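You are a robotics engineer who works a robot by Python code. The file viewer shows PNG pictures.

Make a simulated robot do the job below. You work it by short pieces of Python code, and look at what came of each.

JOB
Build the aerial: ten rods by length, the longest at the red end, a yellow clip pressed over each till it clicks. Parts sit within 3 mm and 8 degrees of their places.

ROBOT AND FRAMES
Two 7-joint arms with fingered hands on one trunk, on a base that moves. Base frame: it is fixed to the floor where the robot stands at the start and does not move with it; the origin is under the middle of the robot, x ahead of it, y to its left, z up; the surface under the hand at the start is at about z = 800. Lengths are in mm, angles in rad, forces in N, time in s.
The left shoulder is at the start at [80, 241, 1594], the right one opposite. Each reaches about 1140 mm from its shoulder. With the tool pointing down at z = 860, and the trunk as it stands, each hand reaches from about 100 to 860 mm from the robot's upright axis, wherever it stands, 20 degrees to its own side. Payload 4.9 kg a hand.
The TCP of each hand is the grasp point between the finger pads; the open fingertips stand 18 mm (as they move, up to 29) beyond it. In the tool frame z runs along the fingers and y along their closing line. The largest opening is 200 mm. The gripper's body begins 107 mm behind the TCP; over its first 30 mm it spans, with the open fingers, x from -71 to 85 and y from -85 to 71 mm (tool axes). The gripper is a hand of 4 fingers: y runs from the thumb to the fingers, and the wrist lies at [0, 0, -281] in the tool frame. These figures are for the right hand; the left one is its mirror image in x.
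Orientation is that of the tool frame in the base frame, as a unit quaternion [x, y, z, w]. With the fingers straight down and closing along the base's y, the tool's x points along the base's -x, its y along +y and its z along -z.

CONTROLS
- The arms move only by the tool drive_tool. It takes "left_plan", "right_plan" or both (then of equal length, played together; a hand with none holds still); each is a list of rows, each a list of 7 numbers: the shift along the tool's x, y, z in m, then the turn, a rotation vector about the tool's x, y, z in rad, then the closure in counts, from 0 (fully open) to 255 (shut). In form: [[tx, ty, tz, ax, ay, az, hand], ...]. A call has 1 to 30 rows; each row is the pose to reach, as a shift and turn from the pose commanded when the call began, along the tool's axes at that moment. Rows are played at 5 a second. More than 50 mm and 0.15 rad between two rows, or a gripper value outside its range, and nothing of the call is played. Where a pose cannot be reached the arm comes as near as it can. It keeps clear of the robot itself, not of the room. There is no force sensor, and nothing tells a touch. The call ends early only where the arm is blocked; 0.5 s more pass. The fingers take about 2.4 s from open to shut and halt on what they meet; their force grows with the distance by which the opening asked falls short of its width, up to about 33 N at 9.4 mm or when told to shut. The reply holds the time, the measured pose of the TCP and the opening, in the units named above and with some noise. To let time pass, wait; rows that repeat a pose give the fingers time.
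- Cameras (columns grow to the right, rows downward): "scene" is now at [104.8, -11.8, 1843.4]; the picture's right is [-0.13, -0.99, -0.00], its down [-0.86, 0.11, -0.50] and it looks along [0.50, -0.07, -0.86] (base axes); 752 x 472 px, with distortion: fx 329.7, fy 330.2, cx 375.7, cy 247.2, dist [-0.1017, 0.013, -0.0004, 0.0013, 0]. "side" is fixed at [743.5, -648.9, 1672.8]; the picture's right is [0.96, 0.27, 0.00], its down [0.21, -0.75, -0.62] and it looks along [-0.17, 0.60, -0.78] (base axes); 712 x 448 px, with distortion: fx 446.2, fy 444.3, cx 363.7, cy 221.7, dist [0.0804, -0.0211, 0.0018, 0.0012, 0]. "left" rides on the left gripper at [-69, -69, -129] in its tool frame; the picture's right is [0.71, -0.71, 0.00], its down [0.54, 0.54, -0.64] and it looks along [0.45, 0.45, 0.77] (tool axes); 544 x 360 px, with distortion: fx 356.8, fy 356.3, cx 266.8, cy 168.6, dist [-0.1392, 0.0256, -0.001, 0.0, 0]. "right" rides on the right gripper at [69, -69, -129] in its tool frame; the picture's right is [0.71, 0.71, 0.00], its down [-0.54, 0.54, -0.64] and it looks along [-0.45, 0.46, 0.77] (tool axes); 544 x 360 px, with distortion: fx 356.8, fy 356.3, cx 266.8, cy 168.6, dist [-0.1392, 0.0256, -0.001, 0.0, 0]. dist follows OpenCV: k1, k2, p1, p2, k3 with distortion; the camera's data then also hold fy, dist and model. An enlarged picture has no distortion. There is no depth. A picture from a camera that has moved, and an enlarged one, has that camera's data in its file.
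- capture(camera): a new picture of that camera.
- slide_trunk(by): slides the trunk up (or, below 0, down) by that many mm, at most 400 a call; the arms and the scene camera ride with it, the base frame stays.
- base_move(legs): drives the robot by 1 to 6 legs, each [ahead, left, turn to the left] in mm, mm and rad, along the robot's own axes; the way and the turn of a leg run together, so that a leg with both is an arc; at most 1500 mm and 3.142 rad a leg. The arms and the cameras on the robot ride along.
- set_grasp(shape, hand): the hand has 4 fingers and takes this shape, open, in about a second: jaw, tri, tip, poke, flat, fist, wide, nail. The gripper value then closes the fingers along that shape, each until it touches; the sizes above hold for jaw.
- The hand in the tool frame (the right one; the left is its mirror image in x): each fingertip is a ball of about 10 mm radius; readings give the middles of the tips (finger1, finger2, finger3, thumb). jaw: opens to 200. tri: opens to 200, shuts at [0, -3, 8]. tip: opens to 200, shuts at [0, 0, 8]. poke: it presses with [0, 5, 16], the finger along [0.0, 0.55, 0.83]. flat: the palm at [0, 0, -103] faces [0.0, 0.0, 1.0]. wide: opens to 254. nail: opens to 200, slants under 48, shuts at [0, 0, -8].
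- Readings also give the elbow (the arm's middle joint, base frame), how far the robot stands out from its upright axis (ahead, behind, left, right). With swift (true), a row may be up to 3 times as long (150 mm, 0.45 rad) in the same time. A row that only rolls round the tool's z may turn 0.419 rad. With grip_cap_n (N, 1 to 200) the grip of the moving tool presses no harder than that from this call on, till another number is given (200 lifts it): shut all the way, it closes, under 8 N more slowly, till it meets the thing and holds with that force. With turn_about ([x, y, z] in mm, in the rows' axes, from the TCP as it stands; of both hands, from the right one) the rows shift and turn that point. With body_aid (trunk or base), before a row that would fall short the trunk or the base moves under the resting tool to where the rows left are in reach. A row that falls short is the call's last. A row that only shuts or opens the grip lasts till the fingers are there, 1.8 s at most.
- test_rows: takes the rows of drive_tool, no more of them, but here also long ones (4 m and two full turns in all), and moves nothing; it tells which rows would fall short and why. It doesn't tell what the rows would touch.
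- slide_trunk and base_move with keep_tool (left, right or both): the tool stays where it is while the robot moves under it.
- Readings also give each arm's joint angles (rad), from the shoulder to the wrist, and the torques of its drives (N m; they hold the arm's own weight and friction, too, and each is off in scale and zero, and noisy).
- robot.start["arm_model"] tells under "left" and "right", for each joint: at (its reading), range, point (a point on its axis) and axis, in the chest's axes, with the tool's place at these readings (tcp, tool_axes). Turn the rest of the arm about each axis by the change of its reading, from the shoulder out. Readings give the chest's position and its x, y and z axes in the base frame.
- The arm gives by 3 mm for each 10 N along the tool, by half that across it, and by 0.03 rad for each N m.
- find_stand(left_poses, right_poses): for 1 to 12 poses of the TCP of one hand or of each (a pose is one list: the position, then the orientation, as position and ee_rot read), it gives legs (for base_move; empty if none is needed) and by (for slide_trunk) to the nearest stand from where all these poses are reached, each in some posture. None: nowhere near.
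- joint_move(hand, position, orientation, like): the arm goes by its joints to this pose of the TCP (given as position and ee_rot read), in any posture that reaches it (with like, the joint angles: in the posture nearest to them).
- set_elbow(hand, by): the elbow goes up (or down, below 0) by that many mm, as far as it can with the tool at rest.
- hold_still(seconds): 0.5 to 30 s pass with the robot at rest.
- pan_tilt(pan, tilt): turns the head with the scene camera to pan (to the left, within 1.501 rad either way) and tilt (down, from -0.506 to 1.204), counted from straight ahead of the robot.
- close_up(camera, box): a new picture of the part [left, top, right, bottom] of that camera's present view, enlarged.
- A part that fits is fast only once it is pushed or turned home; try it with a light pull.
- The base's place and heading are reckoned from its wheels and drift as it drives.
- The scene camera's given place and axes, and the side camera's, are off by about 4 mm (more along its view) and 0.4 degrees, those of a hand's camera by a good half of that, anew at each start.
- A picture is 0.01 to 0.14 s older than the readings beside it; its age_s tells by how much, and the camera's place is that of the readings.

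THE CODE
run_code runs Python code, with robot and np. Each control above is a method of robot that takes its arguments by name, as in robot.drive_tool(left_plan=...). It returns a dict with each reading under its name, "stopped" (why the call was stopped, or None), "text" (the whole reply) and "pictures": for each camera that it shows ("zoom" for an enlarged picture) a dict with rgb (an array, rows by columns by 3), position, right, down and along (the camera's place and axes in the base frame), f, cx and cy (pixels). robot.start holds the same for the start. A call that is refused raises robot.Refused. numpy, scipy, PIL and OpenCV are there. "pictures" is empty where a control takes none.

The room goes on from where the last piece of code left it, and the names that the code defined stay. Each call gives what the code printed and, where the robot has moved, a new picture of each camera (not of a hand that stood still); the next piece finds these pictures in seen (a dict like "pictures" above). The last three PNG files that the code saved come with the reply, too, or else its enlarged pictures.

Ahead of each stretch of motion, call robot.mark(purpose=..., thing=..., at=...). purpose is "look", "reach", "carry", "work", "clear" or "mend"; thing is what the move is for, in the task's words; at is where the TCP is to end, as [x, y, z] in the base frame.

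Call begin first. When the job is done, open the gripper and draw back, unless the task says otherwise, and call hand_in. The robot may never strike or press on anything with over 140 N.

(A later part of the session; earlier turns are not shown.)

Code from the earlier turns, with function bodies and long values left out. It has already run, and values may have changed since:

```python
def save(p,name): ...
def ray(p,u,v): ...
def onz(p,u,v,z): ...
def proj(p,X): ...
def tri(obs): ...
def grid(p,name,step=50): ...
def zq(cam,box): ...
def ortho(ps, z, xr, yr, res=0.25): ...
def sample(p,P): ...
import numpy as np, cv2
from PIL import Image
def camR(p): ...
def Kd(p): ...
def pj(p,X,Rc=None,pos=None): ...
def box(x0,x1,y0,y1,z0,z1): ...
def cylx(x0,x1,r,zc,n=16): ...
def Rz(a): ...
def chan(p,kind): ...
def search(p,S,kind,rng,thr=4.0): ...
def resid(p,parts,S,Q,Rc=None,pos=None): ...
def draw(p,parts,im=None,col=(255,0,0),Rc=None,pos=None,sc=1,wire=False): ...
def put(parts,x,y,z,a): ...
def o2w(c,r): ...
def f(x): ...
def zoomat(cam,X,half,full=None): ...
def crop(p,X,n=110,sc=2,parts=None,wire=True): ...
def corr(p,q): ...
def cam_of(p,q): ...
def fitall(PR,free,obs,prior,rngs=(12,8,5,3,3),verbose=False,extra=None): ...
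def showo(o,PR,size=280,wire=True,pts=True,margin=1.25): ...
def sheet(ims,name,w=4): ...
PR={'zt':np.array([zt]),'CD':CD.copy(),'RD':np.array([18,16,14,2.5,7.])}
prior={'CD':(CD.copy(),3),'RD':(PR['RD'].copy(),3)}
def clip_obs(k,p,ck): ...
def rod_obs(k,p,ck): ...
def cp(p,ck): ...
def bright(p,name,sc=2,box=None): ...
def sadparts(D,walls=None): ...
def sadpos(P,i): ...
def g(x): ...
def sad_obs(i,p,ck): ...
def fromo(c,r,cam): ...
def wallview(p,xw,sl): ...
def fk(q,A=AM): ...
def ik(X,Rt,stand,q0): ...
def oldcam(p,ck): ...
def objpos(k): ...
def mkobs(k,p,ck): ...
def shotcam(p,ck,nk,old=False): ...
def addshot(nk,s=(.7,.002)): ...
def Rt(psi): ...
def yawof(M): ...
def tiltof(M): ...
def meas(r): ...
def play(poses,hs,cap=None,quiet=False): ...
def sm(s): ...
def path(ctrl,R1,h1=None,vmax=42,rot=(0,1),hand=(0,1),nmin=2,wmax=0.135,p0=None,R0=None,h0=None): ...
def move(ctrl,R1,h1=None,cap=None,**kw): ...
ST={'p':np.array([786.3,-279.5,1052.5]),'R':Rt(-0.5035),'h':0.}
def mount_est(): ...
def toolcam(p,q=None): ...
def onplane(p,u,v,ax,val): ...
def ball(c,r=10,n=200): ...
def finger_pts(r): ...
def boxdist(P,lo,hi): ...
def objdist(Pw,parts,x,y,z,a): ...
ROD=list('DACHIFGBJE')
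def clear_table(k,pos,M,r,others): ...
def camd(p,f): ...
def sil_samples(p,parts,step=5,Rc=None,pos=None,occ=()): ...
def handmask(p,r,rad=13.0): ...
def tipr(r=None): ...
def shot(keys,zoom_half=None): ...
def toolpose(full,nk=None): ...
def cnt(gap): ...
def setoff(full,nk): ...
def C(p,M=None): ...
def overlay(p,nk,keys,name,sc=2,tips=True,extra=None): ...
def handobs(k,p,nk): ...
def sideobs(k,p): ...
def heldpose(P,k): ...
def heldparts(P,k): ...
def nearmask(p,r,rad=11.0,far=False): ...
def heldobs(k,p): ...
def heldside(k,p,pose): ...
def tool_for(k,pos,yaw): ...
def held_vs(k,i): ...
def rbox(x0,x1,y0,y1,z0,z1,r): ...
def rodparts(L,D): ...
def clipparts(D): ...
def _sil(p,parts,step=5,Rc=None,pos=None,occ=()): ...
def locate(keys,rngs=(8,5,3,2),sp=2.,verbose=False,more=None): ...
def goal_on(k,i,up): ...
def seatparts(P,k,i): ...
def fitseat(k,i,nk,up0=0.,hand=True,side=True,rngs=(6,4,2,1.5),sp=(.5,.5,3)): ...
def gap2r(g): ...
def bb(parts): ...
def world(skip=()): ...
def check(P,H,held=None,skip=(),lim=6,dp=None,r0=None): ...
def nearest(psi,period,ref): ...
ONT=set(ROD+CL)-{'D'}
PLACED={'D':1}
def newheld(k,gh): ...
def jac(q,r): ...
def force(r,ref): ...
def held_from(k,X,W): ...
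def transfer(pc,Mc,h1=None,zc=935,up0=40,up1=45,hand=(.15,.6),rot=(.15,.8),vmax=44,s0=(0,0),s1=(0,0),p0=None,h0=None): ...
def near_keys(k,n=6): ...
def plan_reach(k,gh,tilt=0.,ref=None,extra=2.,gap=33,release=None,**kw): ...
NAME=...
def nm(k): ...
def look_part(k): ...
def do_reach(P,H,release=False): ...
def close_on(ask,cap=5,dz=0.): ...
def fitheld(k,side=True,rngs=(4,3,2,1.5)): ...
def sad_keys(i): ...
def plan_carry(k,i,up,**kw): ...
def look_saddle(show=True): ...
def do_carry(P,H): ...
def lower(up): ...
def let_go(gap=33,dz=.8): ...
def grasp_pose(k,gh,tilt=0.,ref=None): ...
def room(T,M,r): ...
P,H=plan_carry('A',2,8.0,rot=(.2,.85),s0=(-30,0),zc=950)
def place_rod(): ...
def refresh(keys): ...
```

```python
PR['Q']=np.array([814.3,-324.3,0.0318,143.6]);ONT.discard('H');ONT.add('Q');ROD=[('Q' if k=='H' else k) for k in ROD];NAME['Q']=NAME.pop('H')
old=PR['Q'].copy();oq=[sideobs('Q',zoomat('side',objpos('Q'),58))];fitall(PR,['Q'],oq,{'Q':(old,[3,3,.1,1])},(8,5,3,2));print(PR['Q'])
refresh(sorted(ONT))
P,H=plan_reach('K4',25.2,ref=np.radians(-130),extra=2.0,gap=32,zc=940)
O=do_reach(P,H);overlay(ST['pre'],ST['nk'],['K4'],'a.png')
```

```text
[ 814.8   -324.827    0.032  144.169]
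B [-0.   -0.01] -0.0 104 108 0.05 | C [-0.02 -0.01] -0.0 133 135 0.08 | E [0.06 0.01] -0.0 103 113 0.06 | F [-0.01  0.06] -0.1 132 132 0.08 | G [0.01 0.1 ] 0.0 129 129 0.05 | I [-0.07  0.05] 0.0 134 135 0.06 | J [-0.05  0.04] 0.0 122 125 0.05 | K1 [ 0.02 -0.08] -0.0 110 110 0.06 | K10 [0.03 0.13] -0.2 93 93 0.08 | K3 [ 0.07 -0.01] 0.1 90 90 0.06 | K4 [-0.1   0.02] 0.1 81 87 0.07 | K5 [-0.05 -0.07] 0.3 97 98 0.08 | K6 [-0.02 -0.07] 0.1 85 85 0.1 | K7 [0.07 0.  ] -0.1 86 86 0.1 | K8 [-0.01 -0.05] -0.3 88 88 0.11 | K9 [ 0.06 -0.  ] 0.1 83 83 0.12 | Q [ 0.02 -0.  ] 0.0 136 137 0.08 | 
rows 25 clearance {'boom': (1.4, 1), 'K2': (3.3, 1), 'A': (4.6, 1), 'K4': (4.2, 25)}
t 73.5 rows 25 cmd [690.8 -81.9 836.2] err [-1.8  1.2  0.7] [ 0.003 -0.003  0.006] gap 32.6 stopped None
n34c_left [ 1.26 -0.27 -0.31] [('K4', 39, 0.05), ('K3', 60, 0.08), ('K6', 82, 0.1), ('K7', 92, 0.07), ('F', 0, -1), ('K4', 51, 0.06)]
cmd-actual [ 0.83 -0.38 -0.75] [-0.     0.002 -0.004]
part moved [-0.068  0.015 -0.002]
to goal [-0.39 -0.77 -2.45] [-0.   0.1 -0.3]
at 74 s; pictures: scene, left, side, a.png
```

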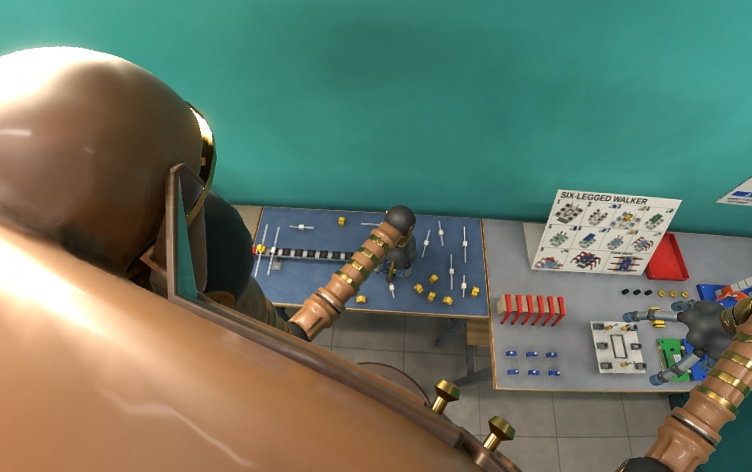

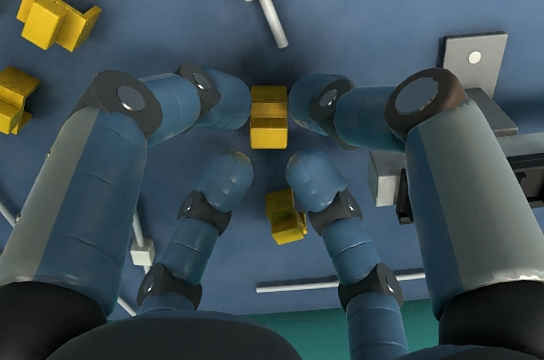

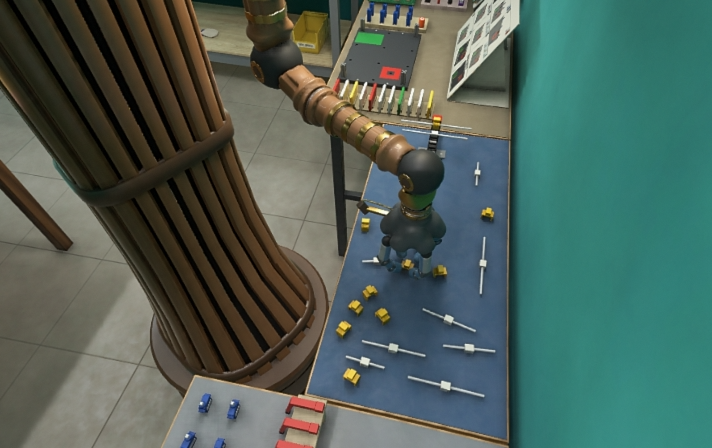

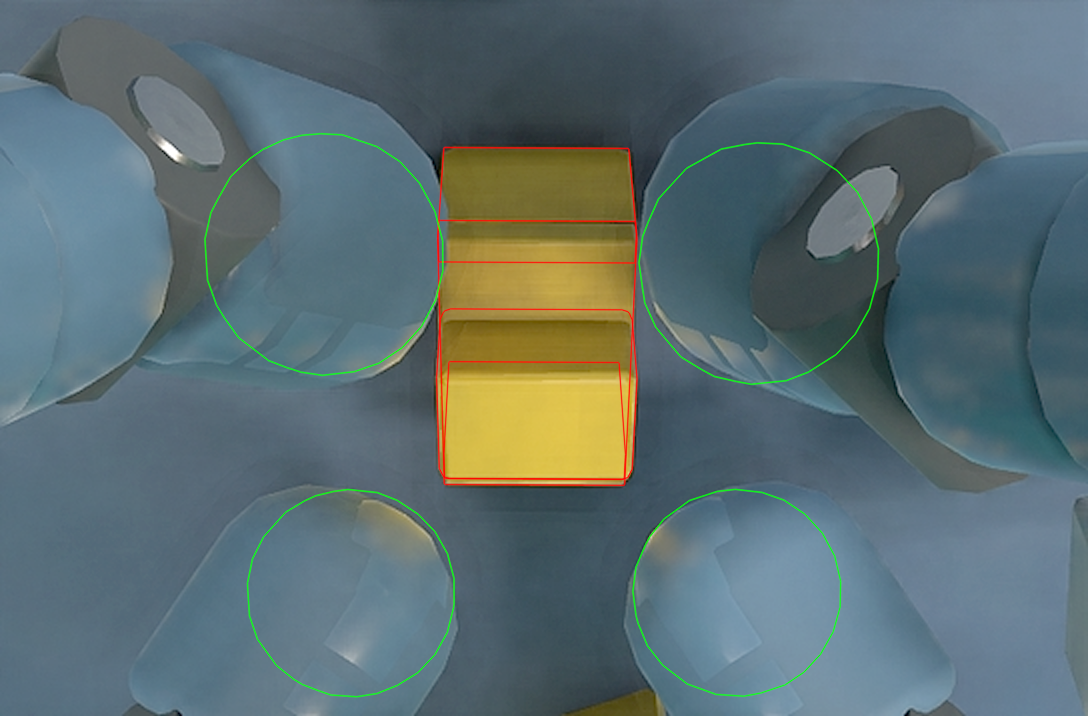

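```python
def lift_check(i,dz=20,dx=0.):
    k=ST['held'];robot.mark(purpose='carry',thing=nm(k),at=list(map(float,goal_on(k,i,0)[0])))
    h0=PR['H'].copy();g0=ST['r']['left_finger_gap']
    r=move([ST['p']+[0,0,dz/2],ST['p']+[dx,0,dz]],ST['R'],vmax=10,nmin=3);print(r['left_fingertips'])
    locate(near_keys(k));oh=fitheld(k,rngs=(6,4,2,1.5))
    Image.fromarray(np.hstack([ST['pre']['rgb'],ST['post']['rgb'],zq('left',[170,60,370,192])['rgb']])).save('b.png')
    ok=abs(r['left_finger_gap']-g0)<1.3 and np.linalg.norm((PR['H']-h0)[:3])<1 and min(len(o['r']) for o in oh[:2])>20
    print('hold ok' if ok else 'HOLD DOUBTFUL');return ok
oh=close_on(17.0);ok=lift_check(2)
```

```text
t 74.7 rows 3 cmd [689.9 -82.6 833.7] err [-0.3  1.3  0.4] [ 0.    -0.002  0.001] gap 18.6 stopped None
[[-18.1, 0.1, 8.6], [0.3, 19.3, 7.2], [18.5, 0.2, 7.9], [0.2, -17.8, 8.4]] r 18.4
n35c_left [1.35 1.1  0.15] [('K3', 43, 0.09), ('K6', 83, 0.09), ('K7', 88, 0.06), ('F', 0, -1)]
cmd-actual [ 0.91 -0.61 -0.32] [-0.001  0.002 -0.001]
held [ 0.21 -0.44  0.57] [-0.5  0.6 -0.4] pts [57, 85] med [0.12, 0.1] dT [0. 0. 0.]
t 75.8 rows 3 cmd [689.9 -82.6 853.7] err [-0.5  0.9 -0.5] [ 0.    -0.002  0.001] gap 18.9 stopped None
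[[-17.7, -0.3, 7.3], [0.3, 19.3, 7.2], [18.5, 0.2, 7.9], [0.2, -17.8, 8.4]]
n36c_left [1.07 0.12 0.08] [('K3', 35, 0.06), ('K6', 85, 0.09), ('K7', 93, 0.09), ('F', 0, -1)]
cmd-actual [ 0.86 -0.97 -0.18] [-0.002  0.002 -0.002]
held [ 0.42 -0.47  0.6 ] [-0.5  1.2 -0.9] pts [77, 87, 33] med [0.09, 0.09, 0.19] dT [-0. -0. -0.]
hold ok
at 76 s; pictures: scene, left, side, b.png
```

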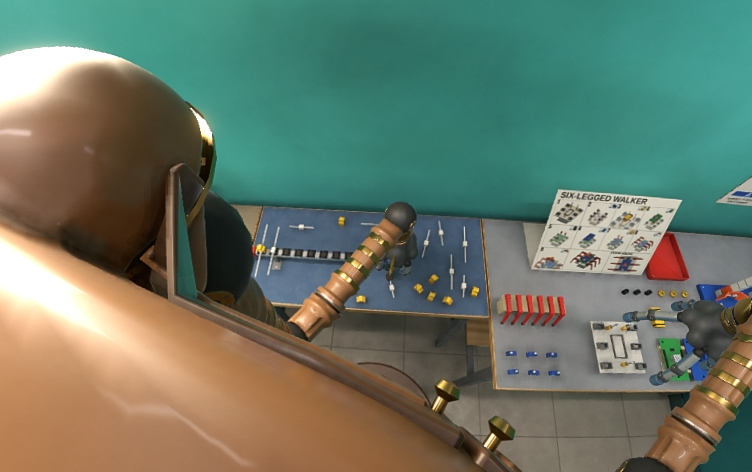

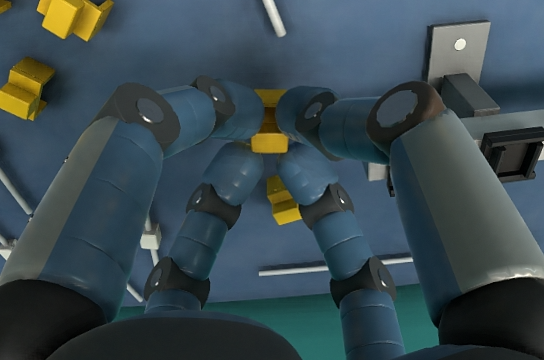

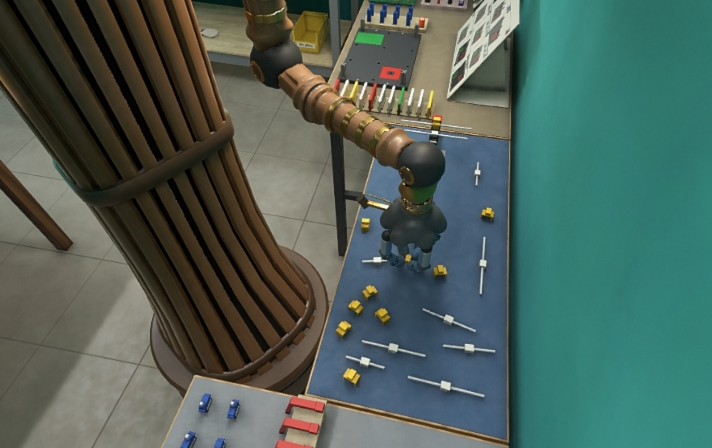

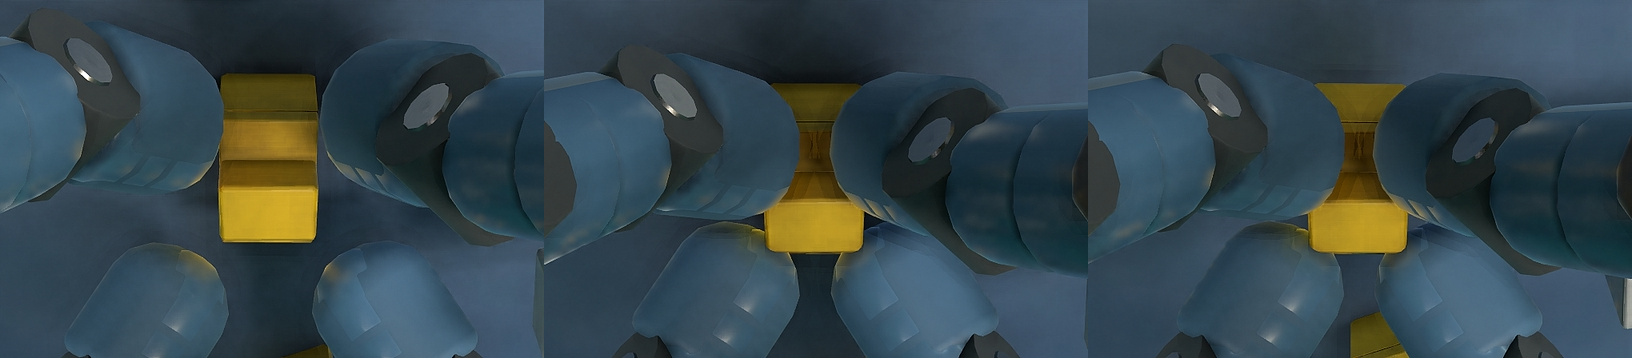

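```python
DP_B=np.array([.7,.9,-.9])
P,H=plan_carry('K4',2,9.0,rot=(.12,.85),zc=945,up1=35)
res=do_carry(P,H)
```

```text
rows 23 clearance {'held:boom': (5.7, 23)}
t 80.9 rows 23 cmd [675.7 320.2 908.1] err [-0.1  1.1  0.3] [0.007 0.001 0.001] gap 18.4 stopped None
r 17.7
n37c_left [-0.88 -0.24 -0.35] [('S2', 29, 0.04), ('S3', 104, 0.07)]
cmd-actual [ 0.32  0.17 -1.01] [-0.006  0.002  0.002]
held [ 0.16 -0.41  0.53] [-0.8  1.2 -0.5] pts [75, 85, 42] med [0.11, 0.11, 0.18] dT [0. 0. 0.]
part vs saddle: along 0.64 across -0.57 up 9.05 rot [-0.4 -0.3  0.3]
at 81 s; pictures: scene, left, side, a.png
```

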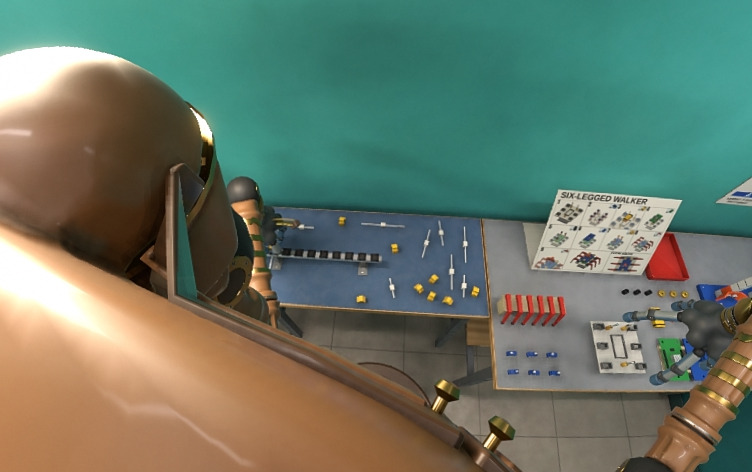

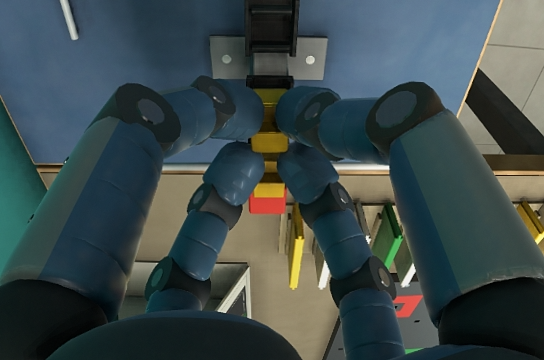

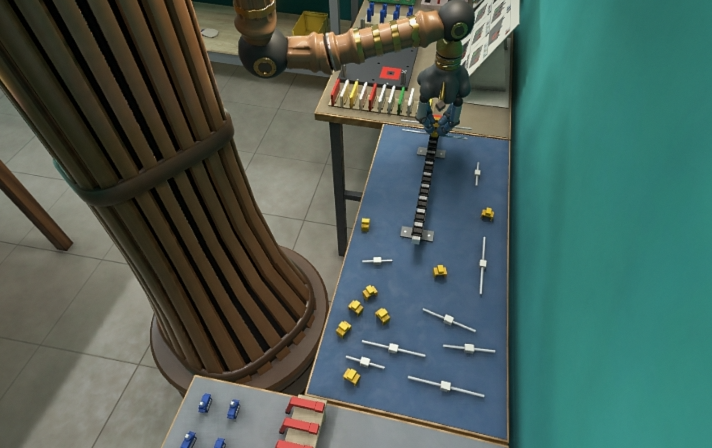

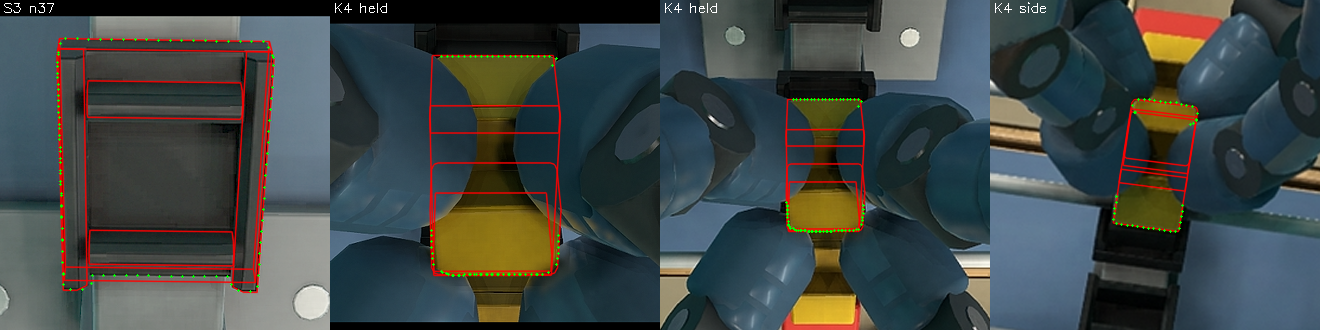

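```python
def press_pull(depth=11.,pull=2.5):
    k,i=ST['held'],ST['i'];ref=[ST['ref']];c,a=sadpos(PR,i);pc=ST['home'];Mk=ST['R']
    robot.mark(purpose='work',thing='yellow clip',at=list(map(float,pc)))
    r=play([(pc+[0,0,-z*depth],Mk) for z in (.3,.65,1,1)],[ST['h']]*4);F1=force(r,ref)
    locate(sad_keys(i));fitseat(k,i,ST['nk'],sp=(.3,.5,3));s1=PR['seat'].copy();z1=ST['act'][0][2]-c[2]
    r=play([(pc+[0,0,z],Mk) for z in (-4,0,pull)],[ST['h']]*3);F2=force(r,ref)
    locate(sad_keys(i));os_=fitseat(k,i,ST['nk'],sp=(.3,.5,3));s2=PR['seat'].copy();z2=ST['act'][0][2]-c[2]
    lag=ST['dp'][2]-ST['dpfree'][2]
    print('PRESS F',F1.round(1),'seat %.2f tool %.1f'%(s1[2],z1),'| PULL F',F2.round(1),'seat %.2f tool %.1f lag %.2f'%(s2[2],z2,lag))
    sheet([showo(o,PR,450,margin=m) for o,m in zip(os_,(1.6,1.8))],'b.png',2)
    ok=s2[2]<.4 and lag>1.0
    if ok: PLACED[k]=i
    print('CLICKED' if ok else 'NOT SURE');return ok
def place_clip():
    ST['ref']=ST['r'];ST['dpfree']=ST['dp'].copy()
    d,w=lower(0.6)
    if abs(d[0])<.9 and abs(d[1])<.9 and d[2]<1.8 and abs(w[2])<3:
        G=goal_on(ST['held'],ST['i'],0.);ST['home']=np.r_[ST['p'][:2]-Rz(sadpos(PR,1)[1])[:2,:2]@d[:2]*.5,G[0][2]+ST['dpfree'][2]]
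        return press_pull()
    print('NOT PRESSED');return False
ok=place_clip()
```

```text
t 81.7 rows 3 cmd [675.4 319.7 899.7] err [-1.5  0.8  1.9] [0.005 0.001 0.005] gap 18.5 stopped None
n38c_left [-0.49 -0.23 -1.3 ] [('S2', 22, 0.05), ('S3', 94, 0.06)]
cmd-actual [ 0.41  0.61 -1.77] [-0.005  0.001 -0.002]
held [ 0.08 -0.69  0.53] [-0.4  1.3 -1.1] pts [76, 85, 40] med [0.11, 0.13, 0.18] dT [-0.2  0.   0. ]
part vs saddle: along -0.58 across 0.05 up 1.35 rot [ 0.5  0.1 -0.4]
t 82.6 rows 4 cmd [675.4 320.  888.1] err [ 0.9 -0.2 11.9] [ 0.009 -0.011  0.004] gap 19.1 stopped None
n39c_left [-1.57 -0.49 -1.27] [('S2', 23, 0.03), ('S3', 97, 0.07)]
cmd-actual [ -0.15   0.89 -11.02] [-0.008  0.011 -0.004]
seat K4 2 [-0.06  0.02 -0.59] [0.1 0.2 0.1] sd [0.27 0.38 0.63]
t 83.7 rows 3 cmd [675.4 320.  901.6] err [-0.8  2.2 -1. ] [ 0.003 -0.     0.005] gap 18.5 stopped None
n40c_left [-1.23 -1.05 -0.56] [('S2', 22, 0.05), ('S3', 102, 0.07)]
cmd-actual [0.35 0.53 0.41] [-0.003  0.001 -0.005]
seat K4 2 [-0.04  0.02 -0.5 ] [-0.1  0.8 -0.2] sd [0.26 0.38 0.61]
PRESS F [ -0.5  -1.9 -24.5] seat -0.59 tool 31.7 | PULL F [-0.6  0.4  4.3] seat -0.50 tool 33.7 lag 1.42
CLICKED
at 84 s; pictures: scene, left, side, a.png, b.png
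```

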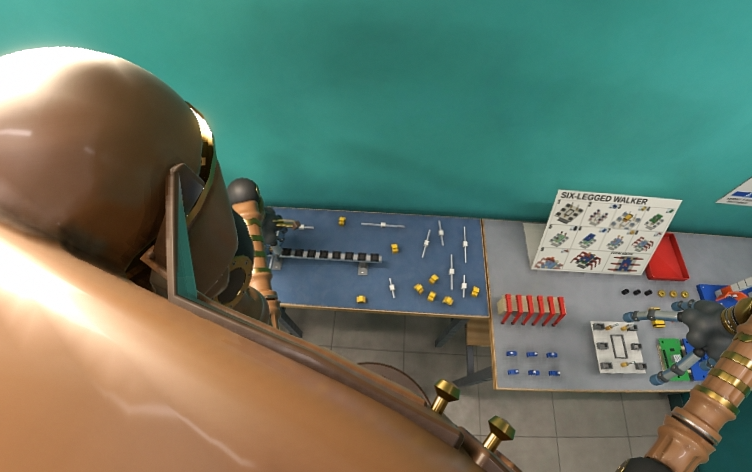

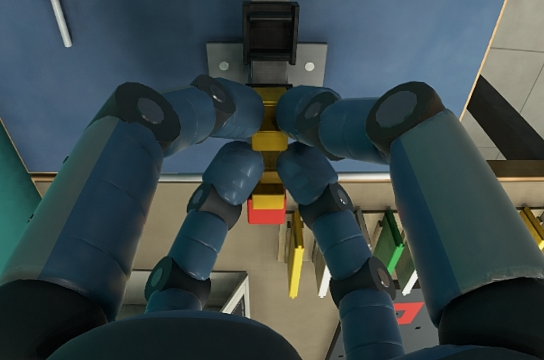

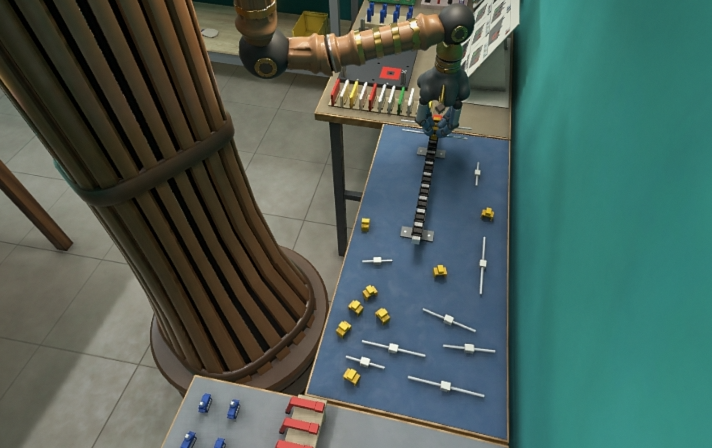

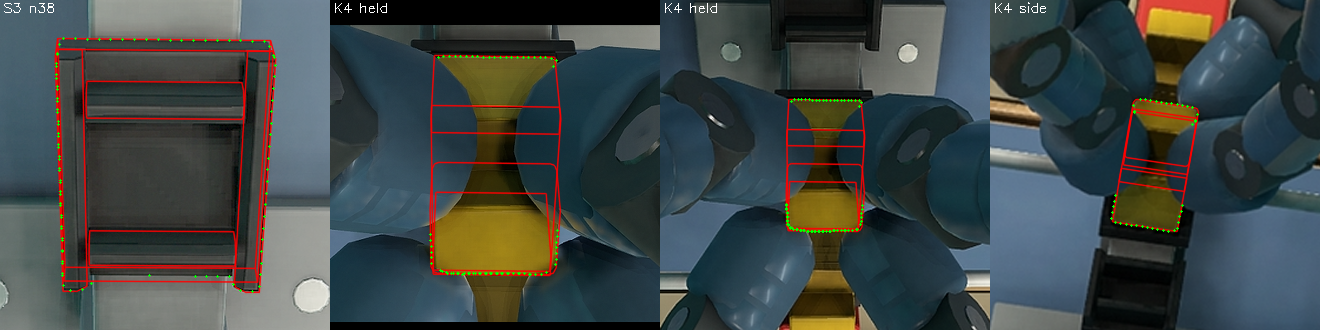

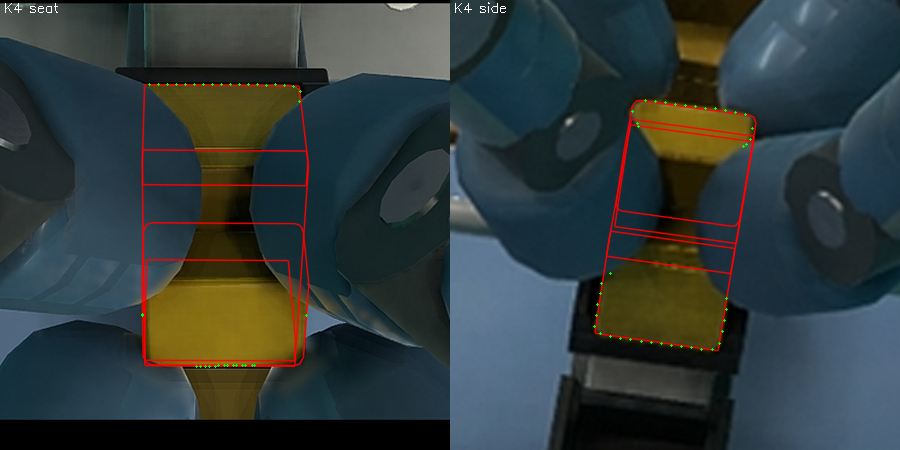

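```python
DP_T=np.array([.8,.2,-.4])
P,H=plan_reach('C',10.6,tilt=1.5,ref=np.radians(-130),extra=2.5,release=-2.0,s1=(-12,0),zc=940,rot=(.12,.85))
O=do_reach(P,H,release=True);overlay(ST['pre'],ST['nk'],['C'],'a.png');save(zoomat('side',sadpos(PR,2)[0],45),'c.png')
```

```text
rows 23 clearance {'A': (4.0, 1), 'K4': (-4.4, 1), 'K2': (5.0, 1), 'body wall': (6.8, 23), 'wall': (21.9, 23), 'C': (4.6, 23)}
t 89.4 rows 21 cmd [855.9 -25.7 822. ] err [-0.2  1.6 -1.2] [0.005 0.003 0.002] gap 33.9 stopped None
n41c_left [ 0.12  0.43 -0.11] [('C', 42, 0.08), ('C', 53, 0.07)]
cmd-actual [0.66 0.33 0.38] [-0.003 -0.004 -0.002]
part moved [ 0.    -0.001 -0.   ]
to goal [-0.14  0.13 -1.72] [-0.2 -0.2 -0.1]
at 89 s; pictures: scene, left, side, a.png, c.png
```

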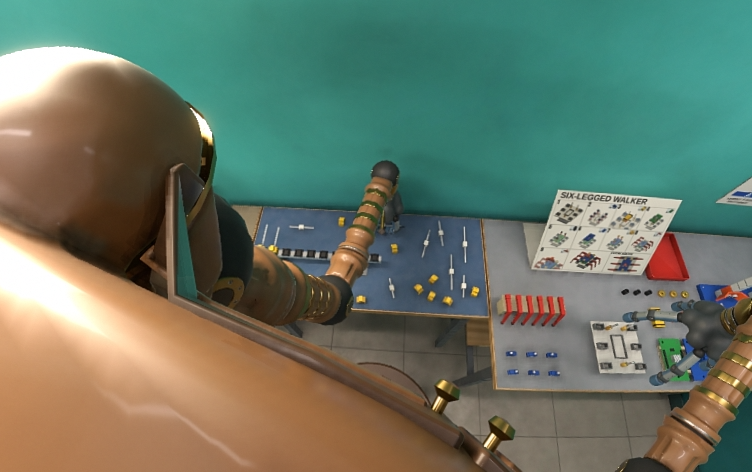

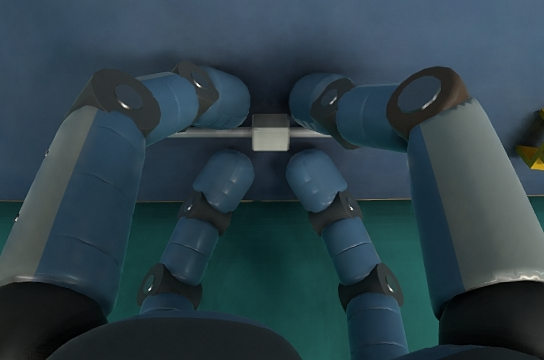

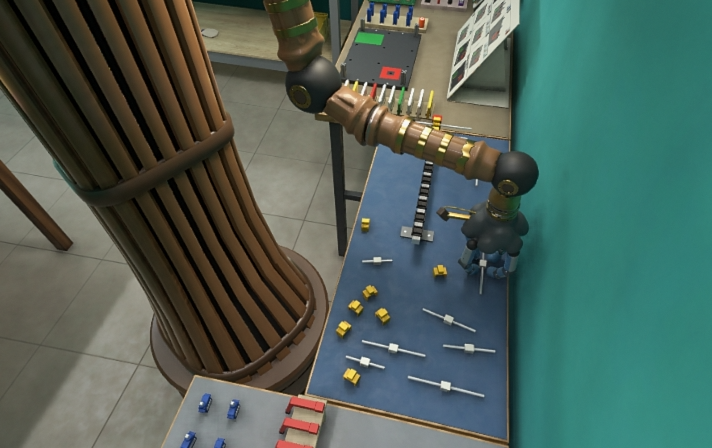

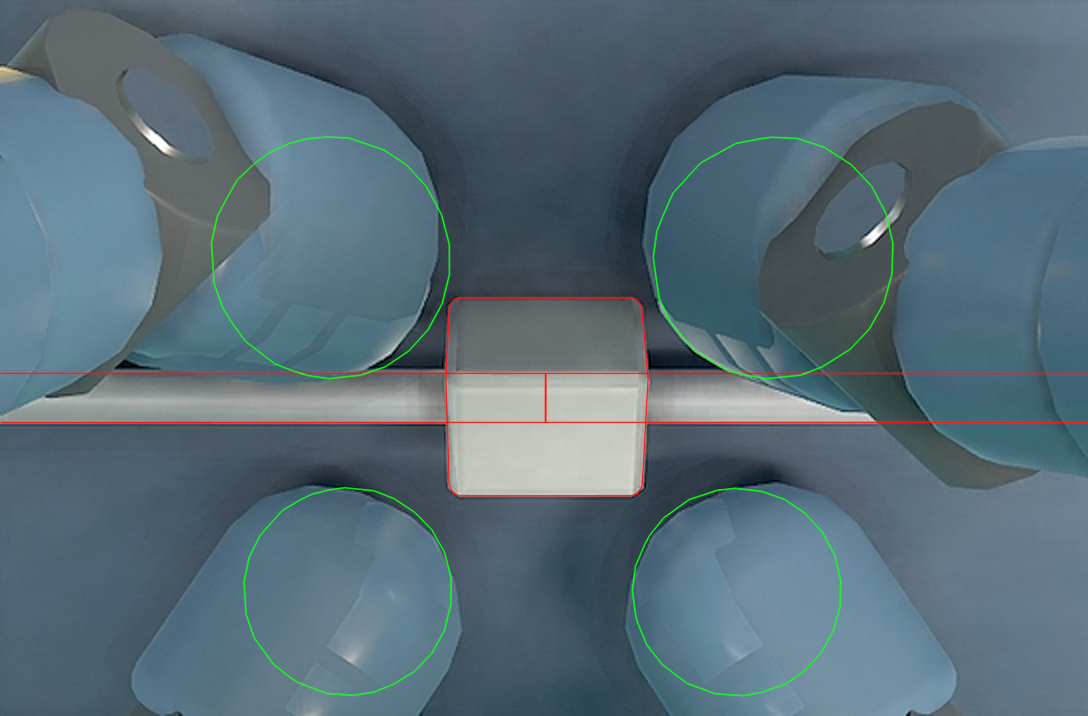

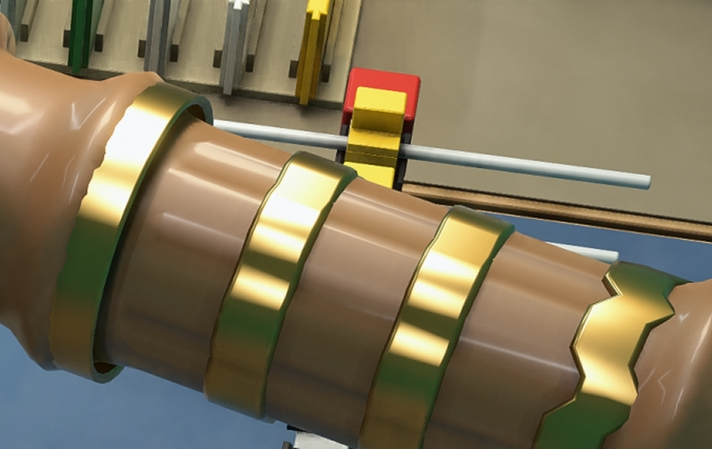

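```python
oh=close_on(18.5);ok=lift_check(3,dx=-3)
if ok:
    P,H=plan_carry('C',3,8.0,rot=(.15,.85),s0=(-25,0),zc=945);res=do_carry(P,H)
```

```text
t 90.6 rows 3 cmd [855.3 -25.6 820.2] err [0.5 1.  0.3] [0.007 0.004 0.004] gap 21.4 stopped None
[[-19.5, -0.6, 7.7], [0.1, 18.7, 6.9], [19.0, 0.5, 7.2], [0.0, -18.6, 7.8]] r 19.0
n42c_left [0. 0. 0.] []
cmd-actual [ 1.16 -0.93  0.69] [-0.006 -0.004 -0.005]
held [ 0.57 -0.04  0.49] [-1.5  0.3 -1.6] pts [40, 40] med [0.09, 0.12] dT [0. 0. 0.]
t 91.7 rows 3 cmd [852.3 -25.6 840.2] err [ 0.2  1.5 -0.4] [0.007 0.004 0.004] gap 21.4 stopped None
[[-19.5, -0.6, 7.7], [0.1, 18.7, 6.9], [19.0, 0.5, 7.2], [0.0, -18.6, 7.8]]
n43c_left [0.57 0.12 0.15] [('K1', 88, 0.07)]
cmd-actual [ 1.01  0.33 -0.15] [-0.006 -0.004 -0.006]
held [ 0.58 -0.03  0.51] [-1.2  0.6 -3.1] pts [41, 40, 81] med [0.07, 0.06, 0.17] dT [-0.2 -0.2 -0.1]
hold ok
rows 22 clearance {'body wall': (11.1, 1), 'K4': (3.1, 22), 'boom': (4.4, 22), 'held:boom': (4.7, 22)}
t 96.5 rows 22 cmd [678.  278.8 892.6] err [-0.4  0.8  1.2] [0.003 0.002 0.   ] gap 21.6 stopped None
r 18.9
n44c_left [-0.6  -0.57 -0.69] [('S3', 13, 0.03), ('S4', 101, 0.07)]
cmd-actual [ 0.87  0.49 -1.1 ] [-0.004  0.001  0.   ]
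held [-0.02  0.22  0.55] [-1.5  0.7 -2.5] pts [35, 37, 59] med [0.1, 0.06, 0.38] dT [0.3 0.3 0.3]
part vs saddle: along 0.65 across 0.76 up 8.24 rot [-0.   0.   0.6]
at 96 s; pictures: scene, left, side, b.png, a.png
```

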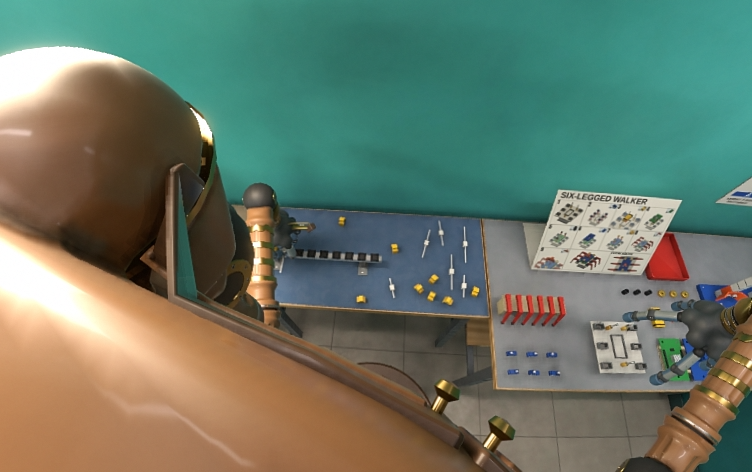

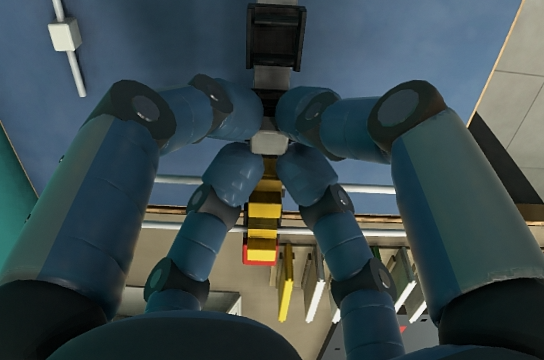

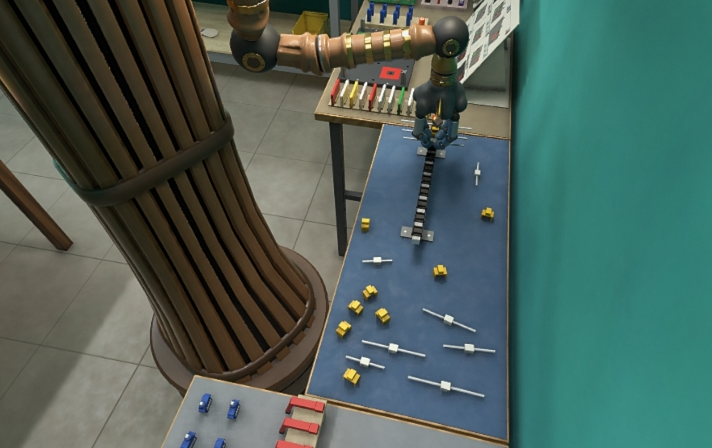

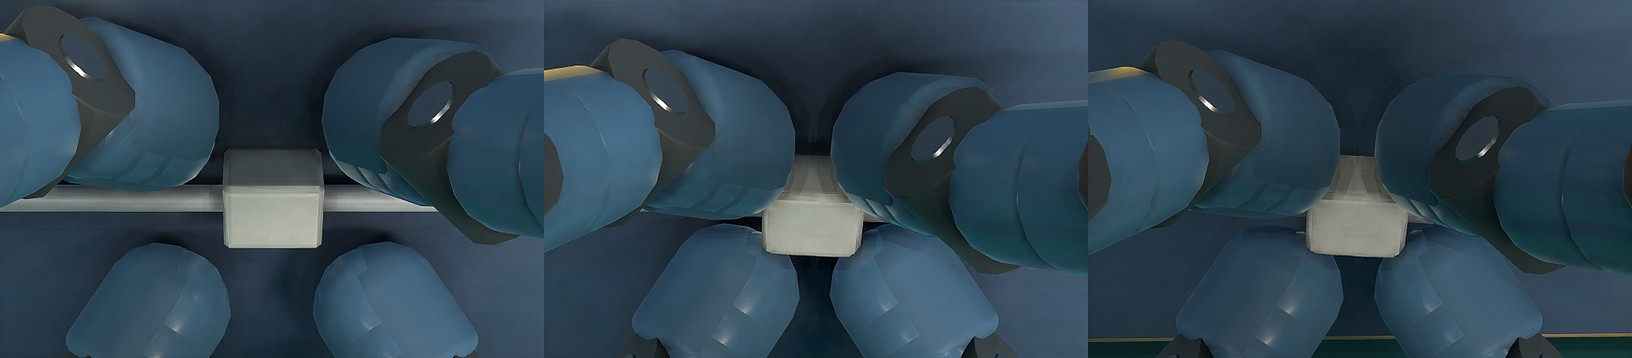

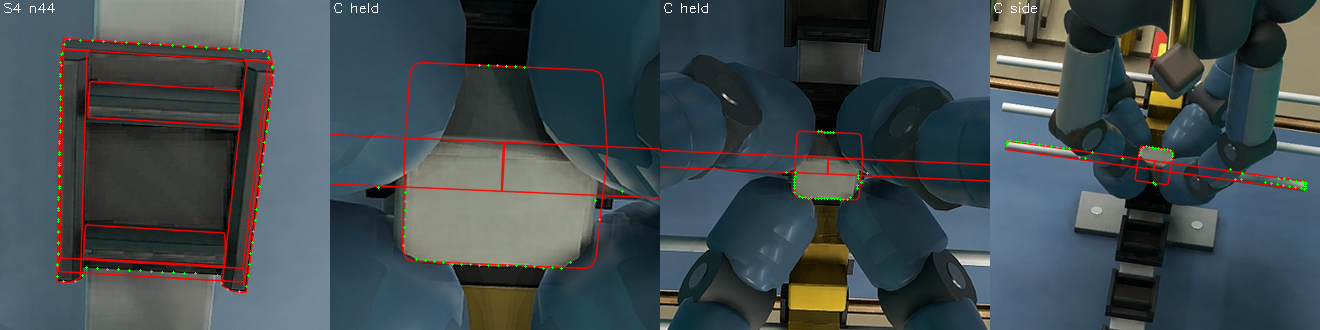

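```python
p=zq('left',[170,60,370,192])
def boost(im,b=(200,130,350,280),s=4): 
    x=im[b[1]:b[3],b[0]:b[2]].astype(float);x=255*np.clip(x/np.percentile(x,99.5),0,1)**0.7
    return cv2.resize(x.astype(np.uint8),None,fx=s,fy=s,interpolation=cv2.INTER_CUBIC)
Image.fromarray(np.hstack([boost(ST['post']['rgb']),boost(p['rgb'])])).save('b.png')
```

```text
at 96 s; pictures: b.png
```

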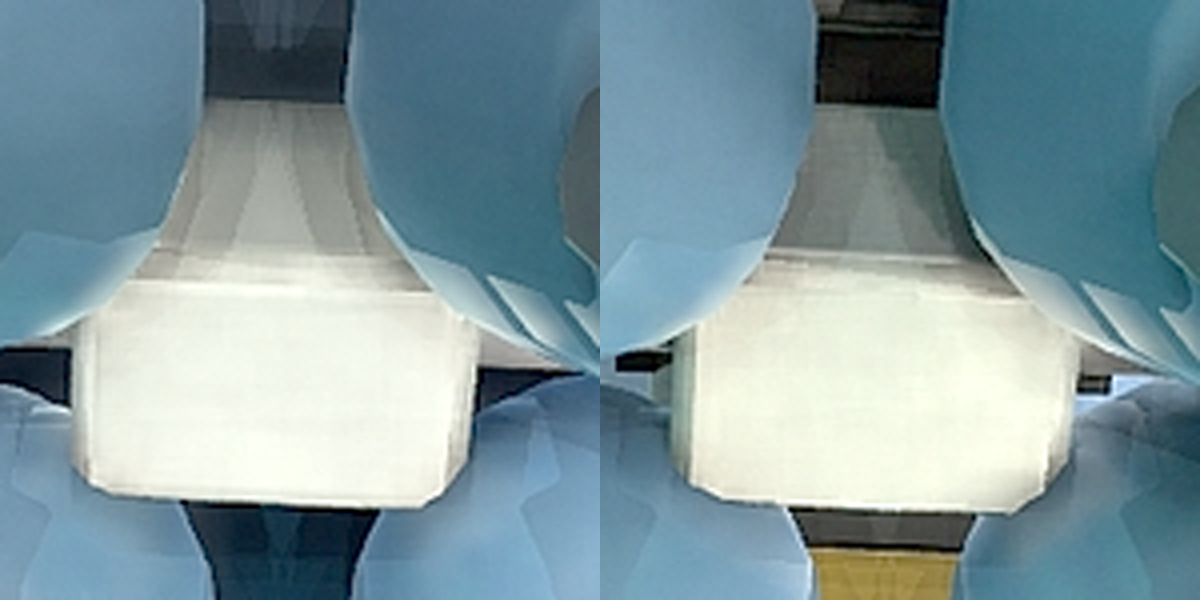

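```python
def pin_held():
    if ST['held'][0]!='K': prior['H']=(PR['H'].copy(),[.08,.5,.3,.02,.02,.03])
    else: prior['H']=(PR['H'].copy(),[.6,.5,.35,.025,.025,.04])
PR['H'][0]=.55;pin_held();oh=fitheld('C');held_vs('C',3)
s=place_rod()
```

```text
held [0.56 0.2  0.55] [-1.5  0.9 -2.8] pts [38, 37, 60] med [0.07, 0.09, 0.14] dT [-0.   0.2  0.3]
part vs saddle: along 0.66 across 0.20 up 8.25 rot [-0.1  0.2  0.3]
t 97.4 rows 3 cmd [678.1 278.1 886.4] err [-1.4  1.3  1.1] [0.002 0.005 0.006] gap 20.9 stopped None
n45c_left [-0.46 -0.06  0.27] [('S3', 6, 0.09), ('S4', 100, 0.05)]
cmd-actual [ 0.88  0.52 -1.9 ] [-0.001 -0.003 -0.003]
held [0.55 0.15 0.52] [-1.4  0.6 -2.1] pts [40, 36, 65] med [0.08, 0.07, 0.12] dT [-0.1  0.   0. ]
part vs saddle: along -0.12 across 0.03 up 2.77 rot [-0.1 -0.1  0.9]
t 99.1 rows 2 cmd [678.1 278.1 887.2] err [-0.2  1.6  1.7] [0.001 0.003 0.005] gap 32.6 stopped None
n46c_left [-1.49 -0.68 -0.59] [('S3', 24, 0.04), ('S4', 101, 0.07)]
cmd-actual [ 0.79  0.07 -1.54] [-0.003 -0.001 -0.005]
seat C 3 [-0.06 -0.03 -0.11] [1.  0.  0.3] sd [0.42 0.22 0.5 ]
at 99 s; pictures: scene, left, side, a.png, b.png
```

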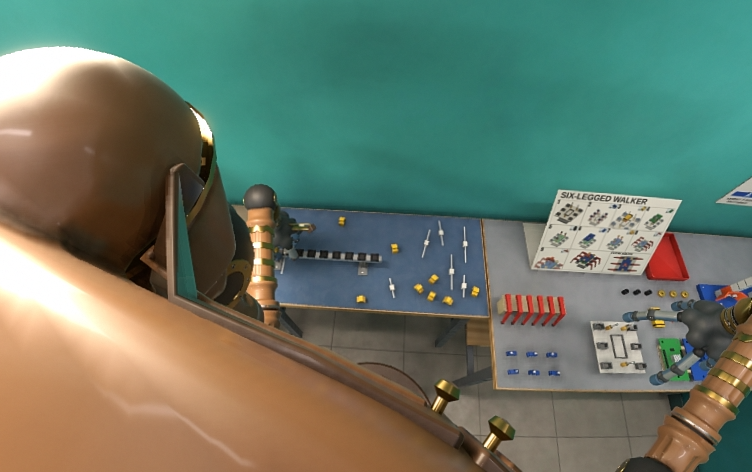

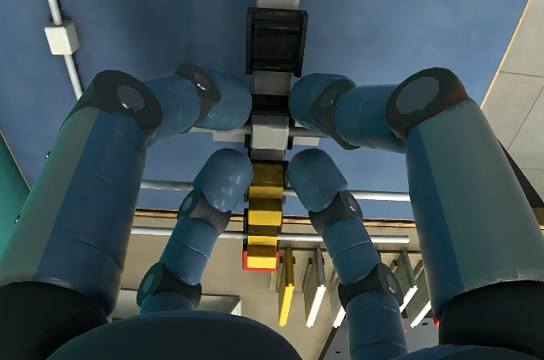

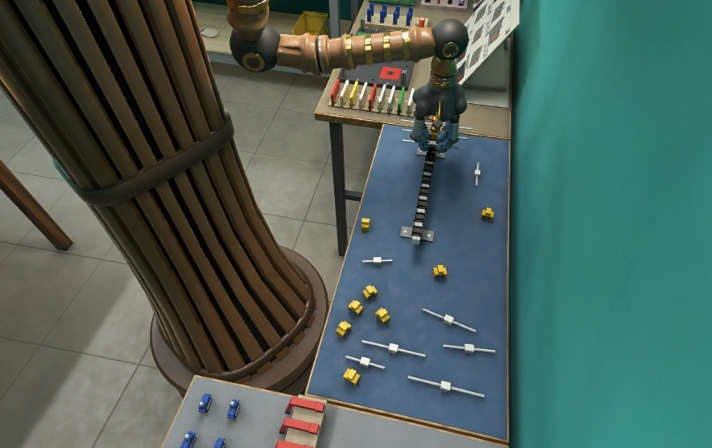

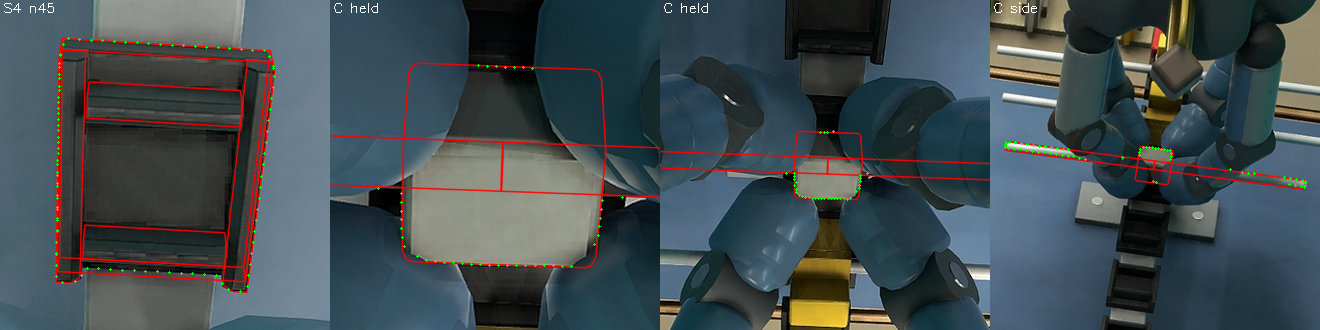

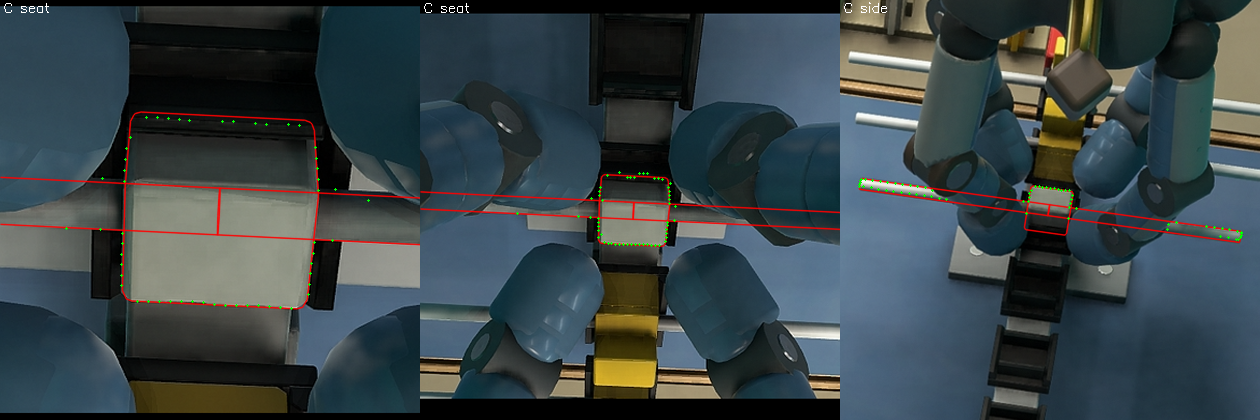

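```python
P,H=plan_reach('K1',25.3,tilt=1.5,ref=np.radians(-130),extra=2.0,gap=32,s1=(-12,0),zc=940,rot=(.15,.88))
O=do_reach(P,H);overlay(ST['pre'],ST['nk'],['K1'],'c.png')
def reach_ok():
    d=ST['G'][0]-ST['act'][0];mine=[o for o in ST['O'] if o['name'].split()[0]==ST['k']]
    good=np.linalg.norm(d[:2])<2.5 and -4.5<d[2]<.5 and sum(len(o['r']) for o in mine)>50 and all(np.median(np.abs(o['r']))<.25 for o in mine if len(o['r']))
    print('reach ok' if good else 'REACH DOUBTFUL');return good
if reach_ok():
    oh=close_on(17.0);ok=lift_check(3,dx=-3)
```

```text
rows 23 clearance {'boom': (1.0, 1), 'K4': (2.2, 1), 'C': (4.7, 1), 'body wall': (3.2, 23), 'wall': (13.2, 23), 'K1': (3.8, 23)}
t 104.1 rows 23 cmd [851.1 124.8 836.2] err [-0.8  2.4  1.5] [0.001 0.002 0.002] gap 32.6 stopped None
n47c_left [ 1.38 -0.03 -0.38] [('K1', 48, 0.1), ('K1', 59, 0.09)]
cmd-actual [ 0.01 -0.55 -0.08] [ 0.001 -0.001 -0.002]
part moved [ 0.001 -0.005  0.001]
to goal [-0.79 -0.75 -1.68] [ 0.1 -0.1 -0. ]
reach ok
t 105.5 rows 3 cmd [849.8 124.1 834.5] err [-1.7  0.8  0. ] [0.003 0.001 0.005] gap 20.6 stopped None
[[-18.4, -0.1, 7.1], [0.5, 19.1, 6.5], [18.2, -0.1, 6.9], [0.1, -18.2, 6.7]] r 18.5
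n48c_left [0. 0. 0.] []
cmd-actual [1.45 0.72 0.33] [ 0.002 -0.    -0.001]
held [ 0.71 -0.16  0.52] [-1.2  1.  -0.8] pts [90, 89] med [0.12, 0.1] dT [0. 0. 0.]
t 106.5 rows 3 cmd [846.8 124.1 854.5] err [-1.7  1.   1.7] [0.003 0.001 0.005] gap 20.7 stopped None
[[-18.4, -0.1, 7.1], [0.5, 19.1, 6.5], [18.2, -0.1, 6.9], [0.1, -18.2, 6.7]]
n49c_left [ 0.03 -0.18  1.34] [('B', 87, 0.13)]
cmd-actual [ 0.56  0.66 -0.68] [-0.    -0.001 -0.002]
held [ 0.65 -0.16  0.59] [-1.1  0.8 -0.7] pts [89, 89, 23] med [0.11, 0.08, 0.14] dT [-0.1  0.2  0.2]
hold ok
at 107 s; pictures: scene, left, side, c.png, b.png
```

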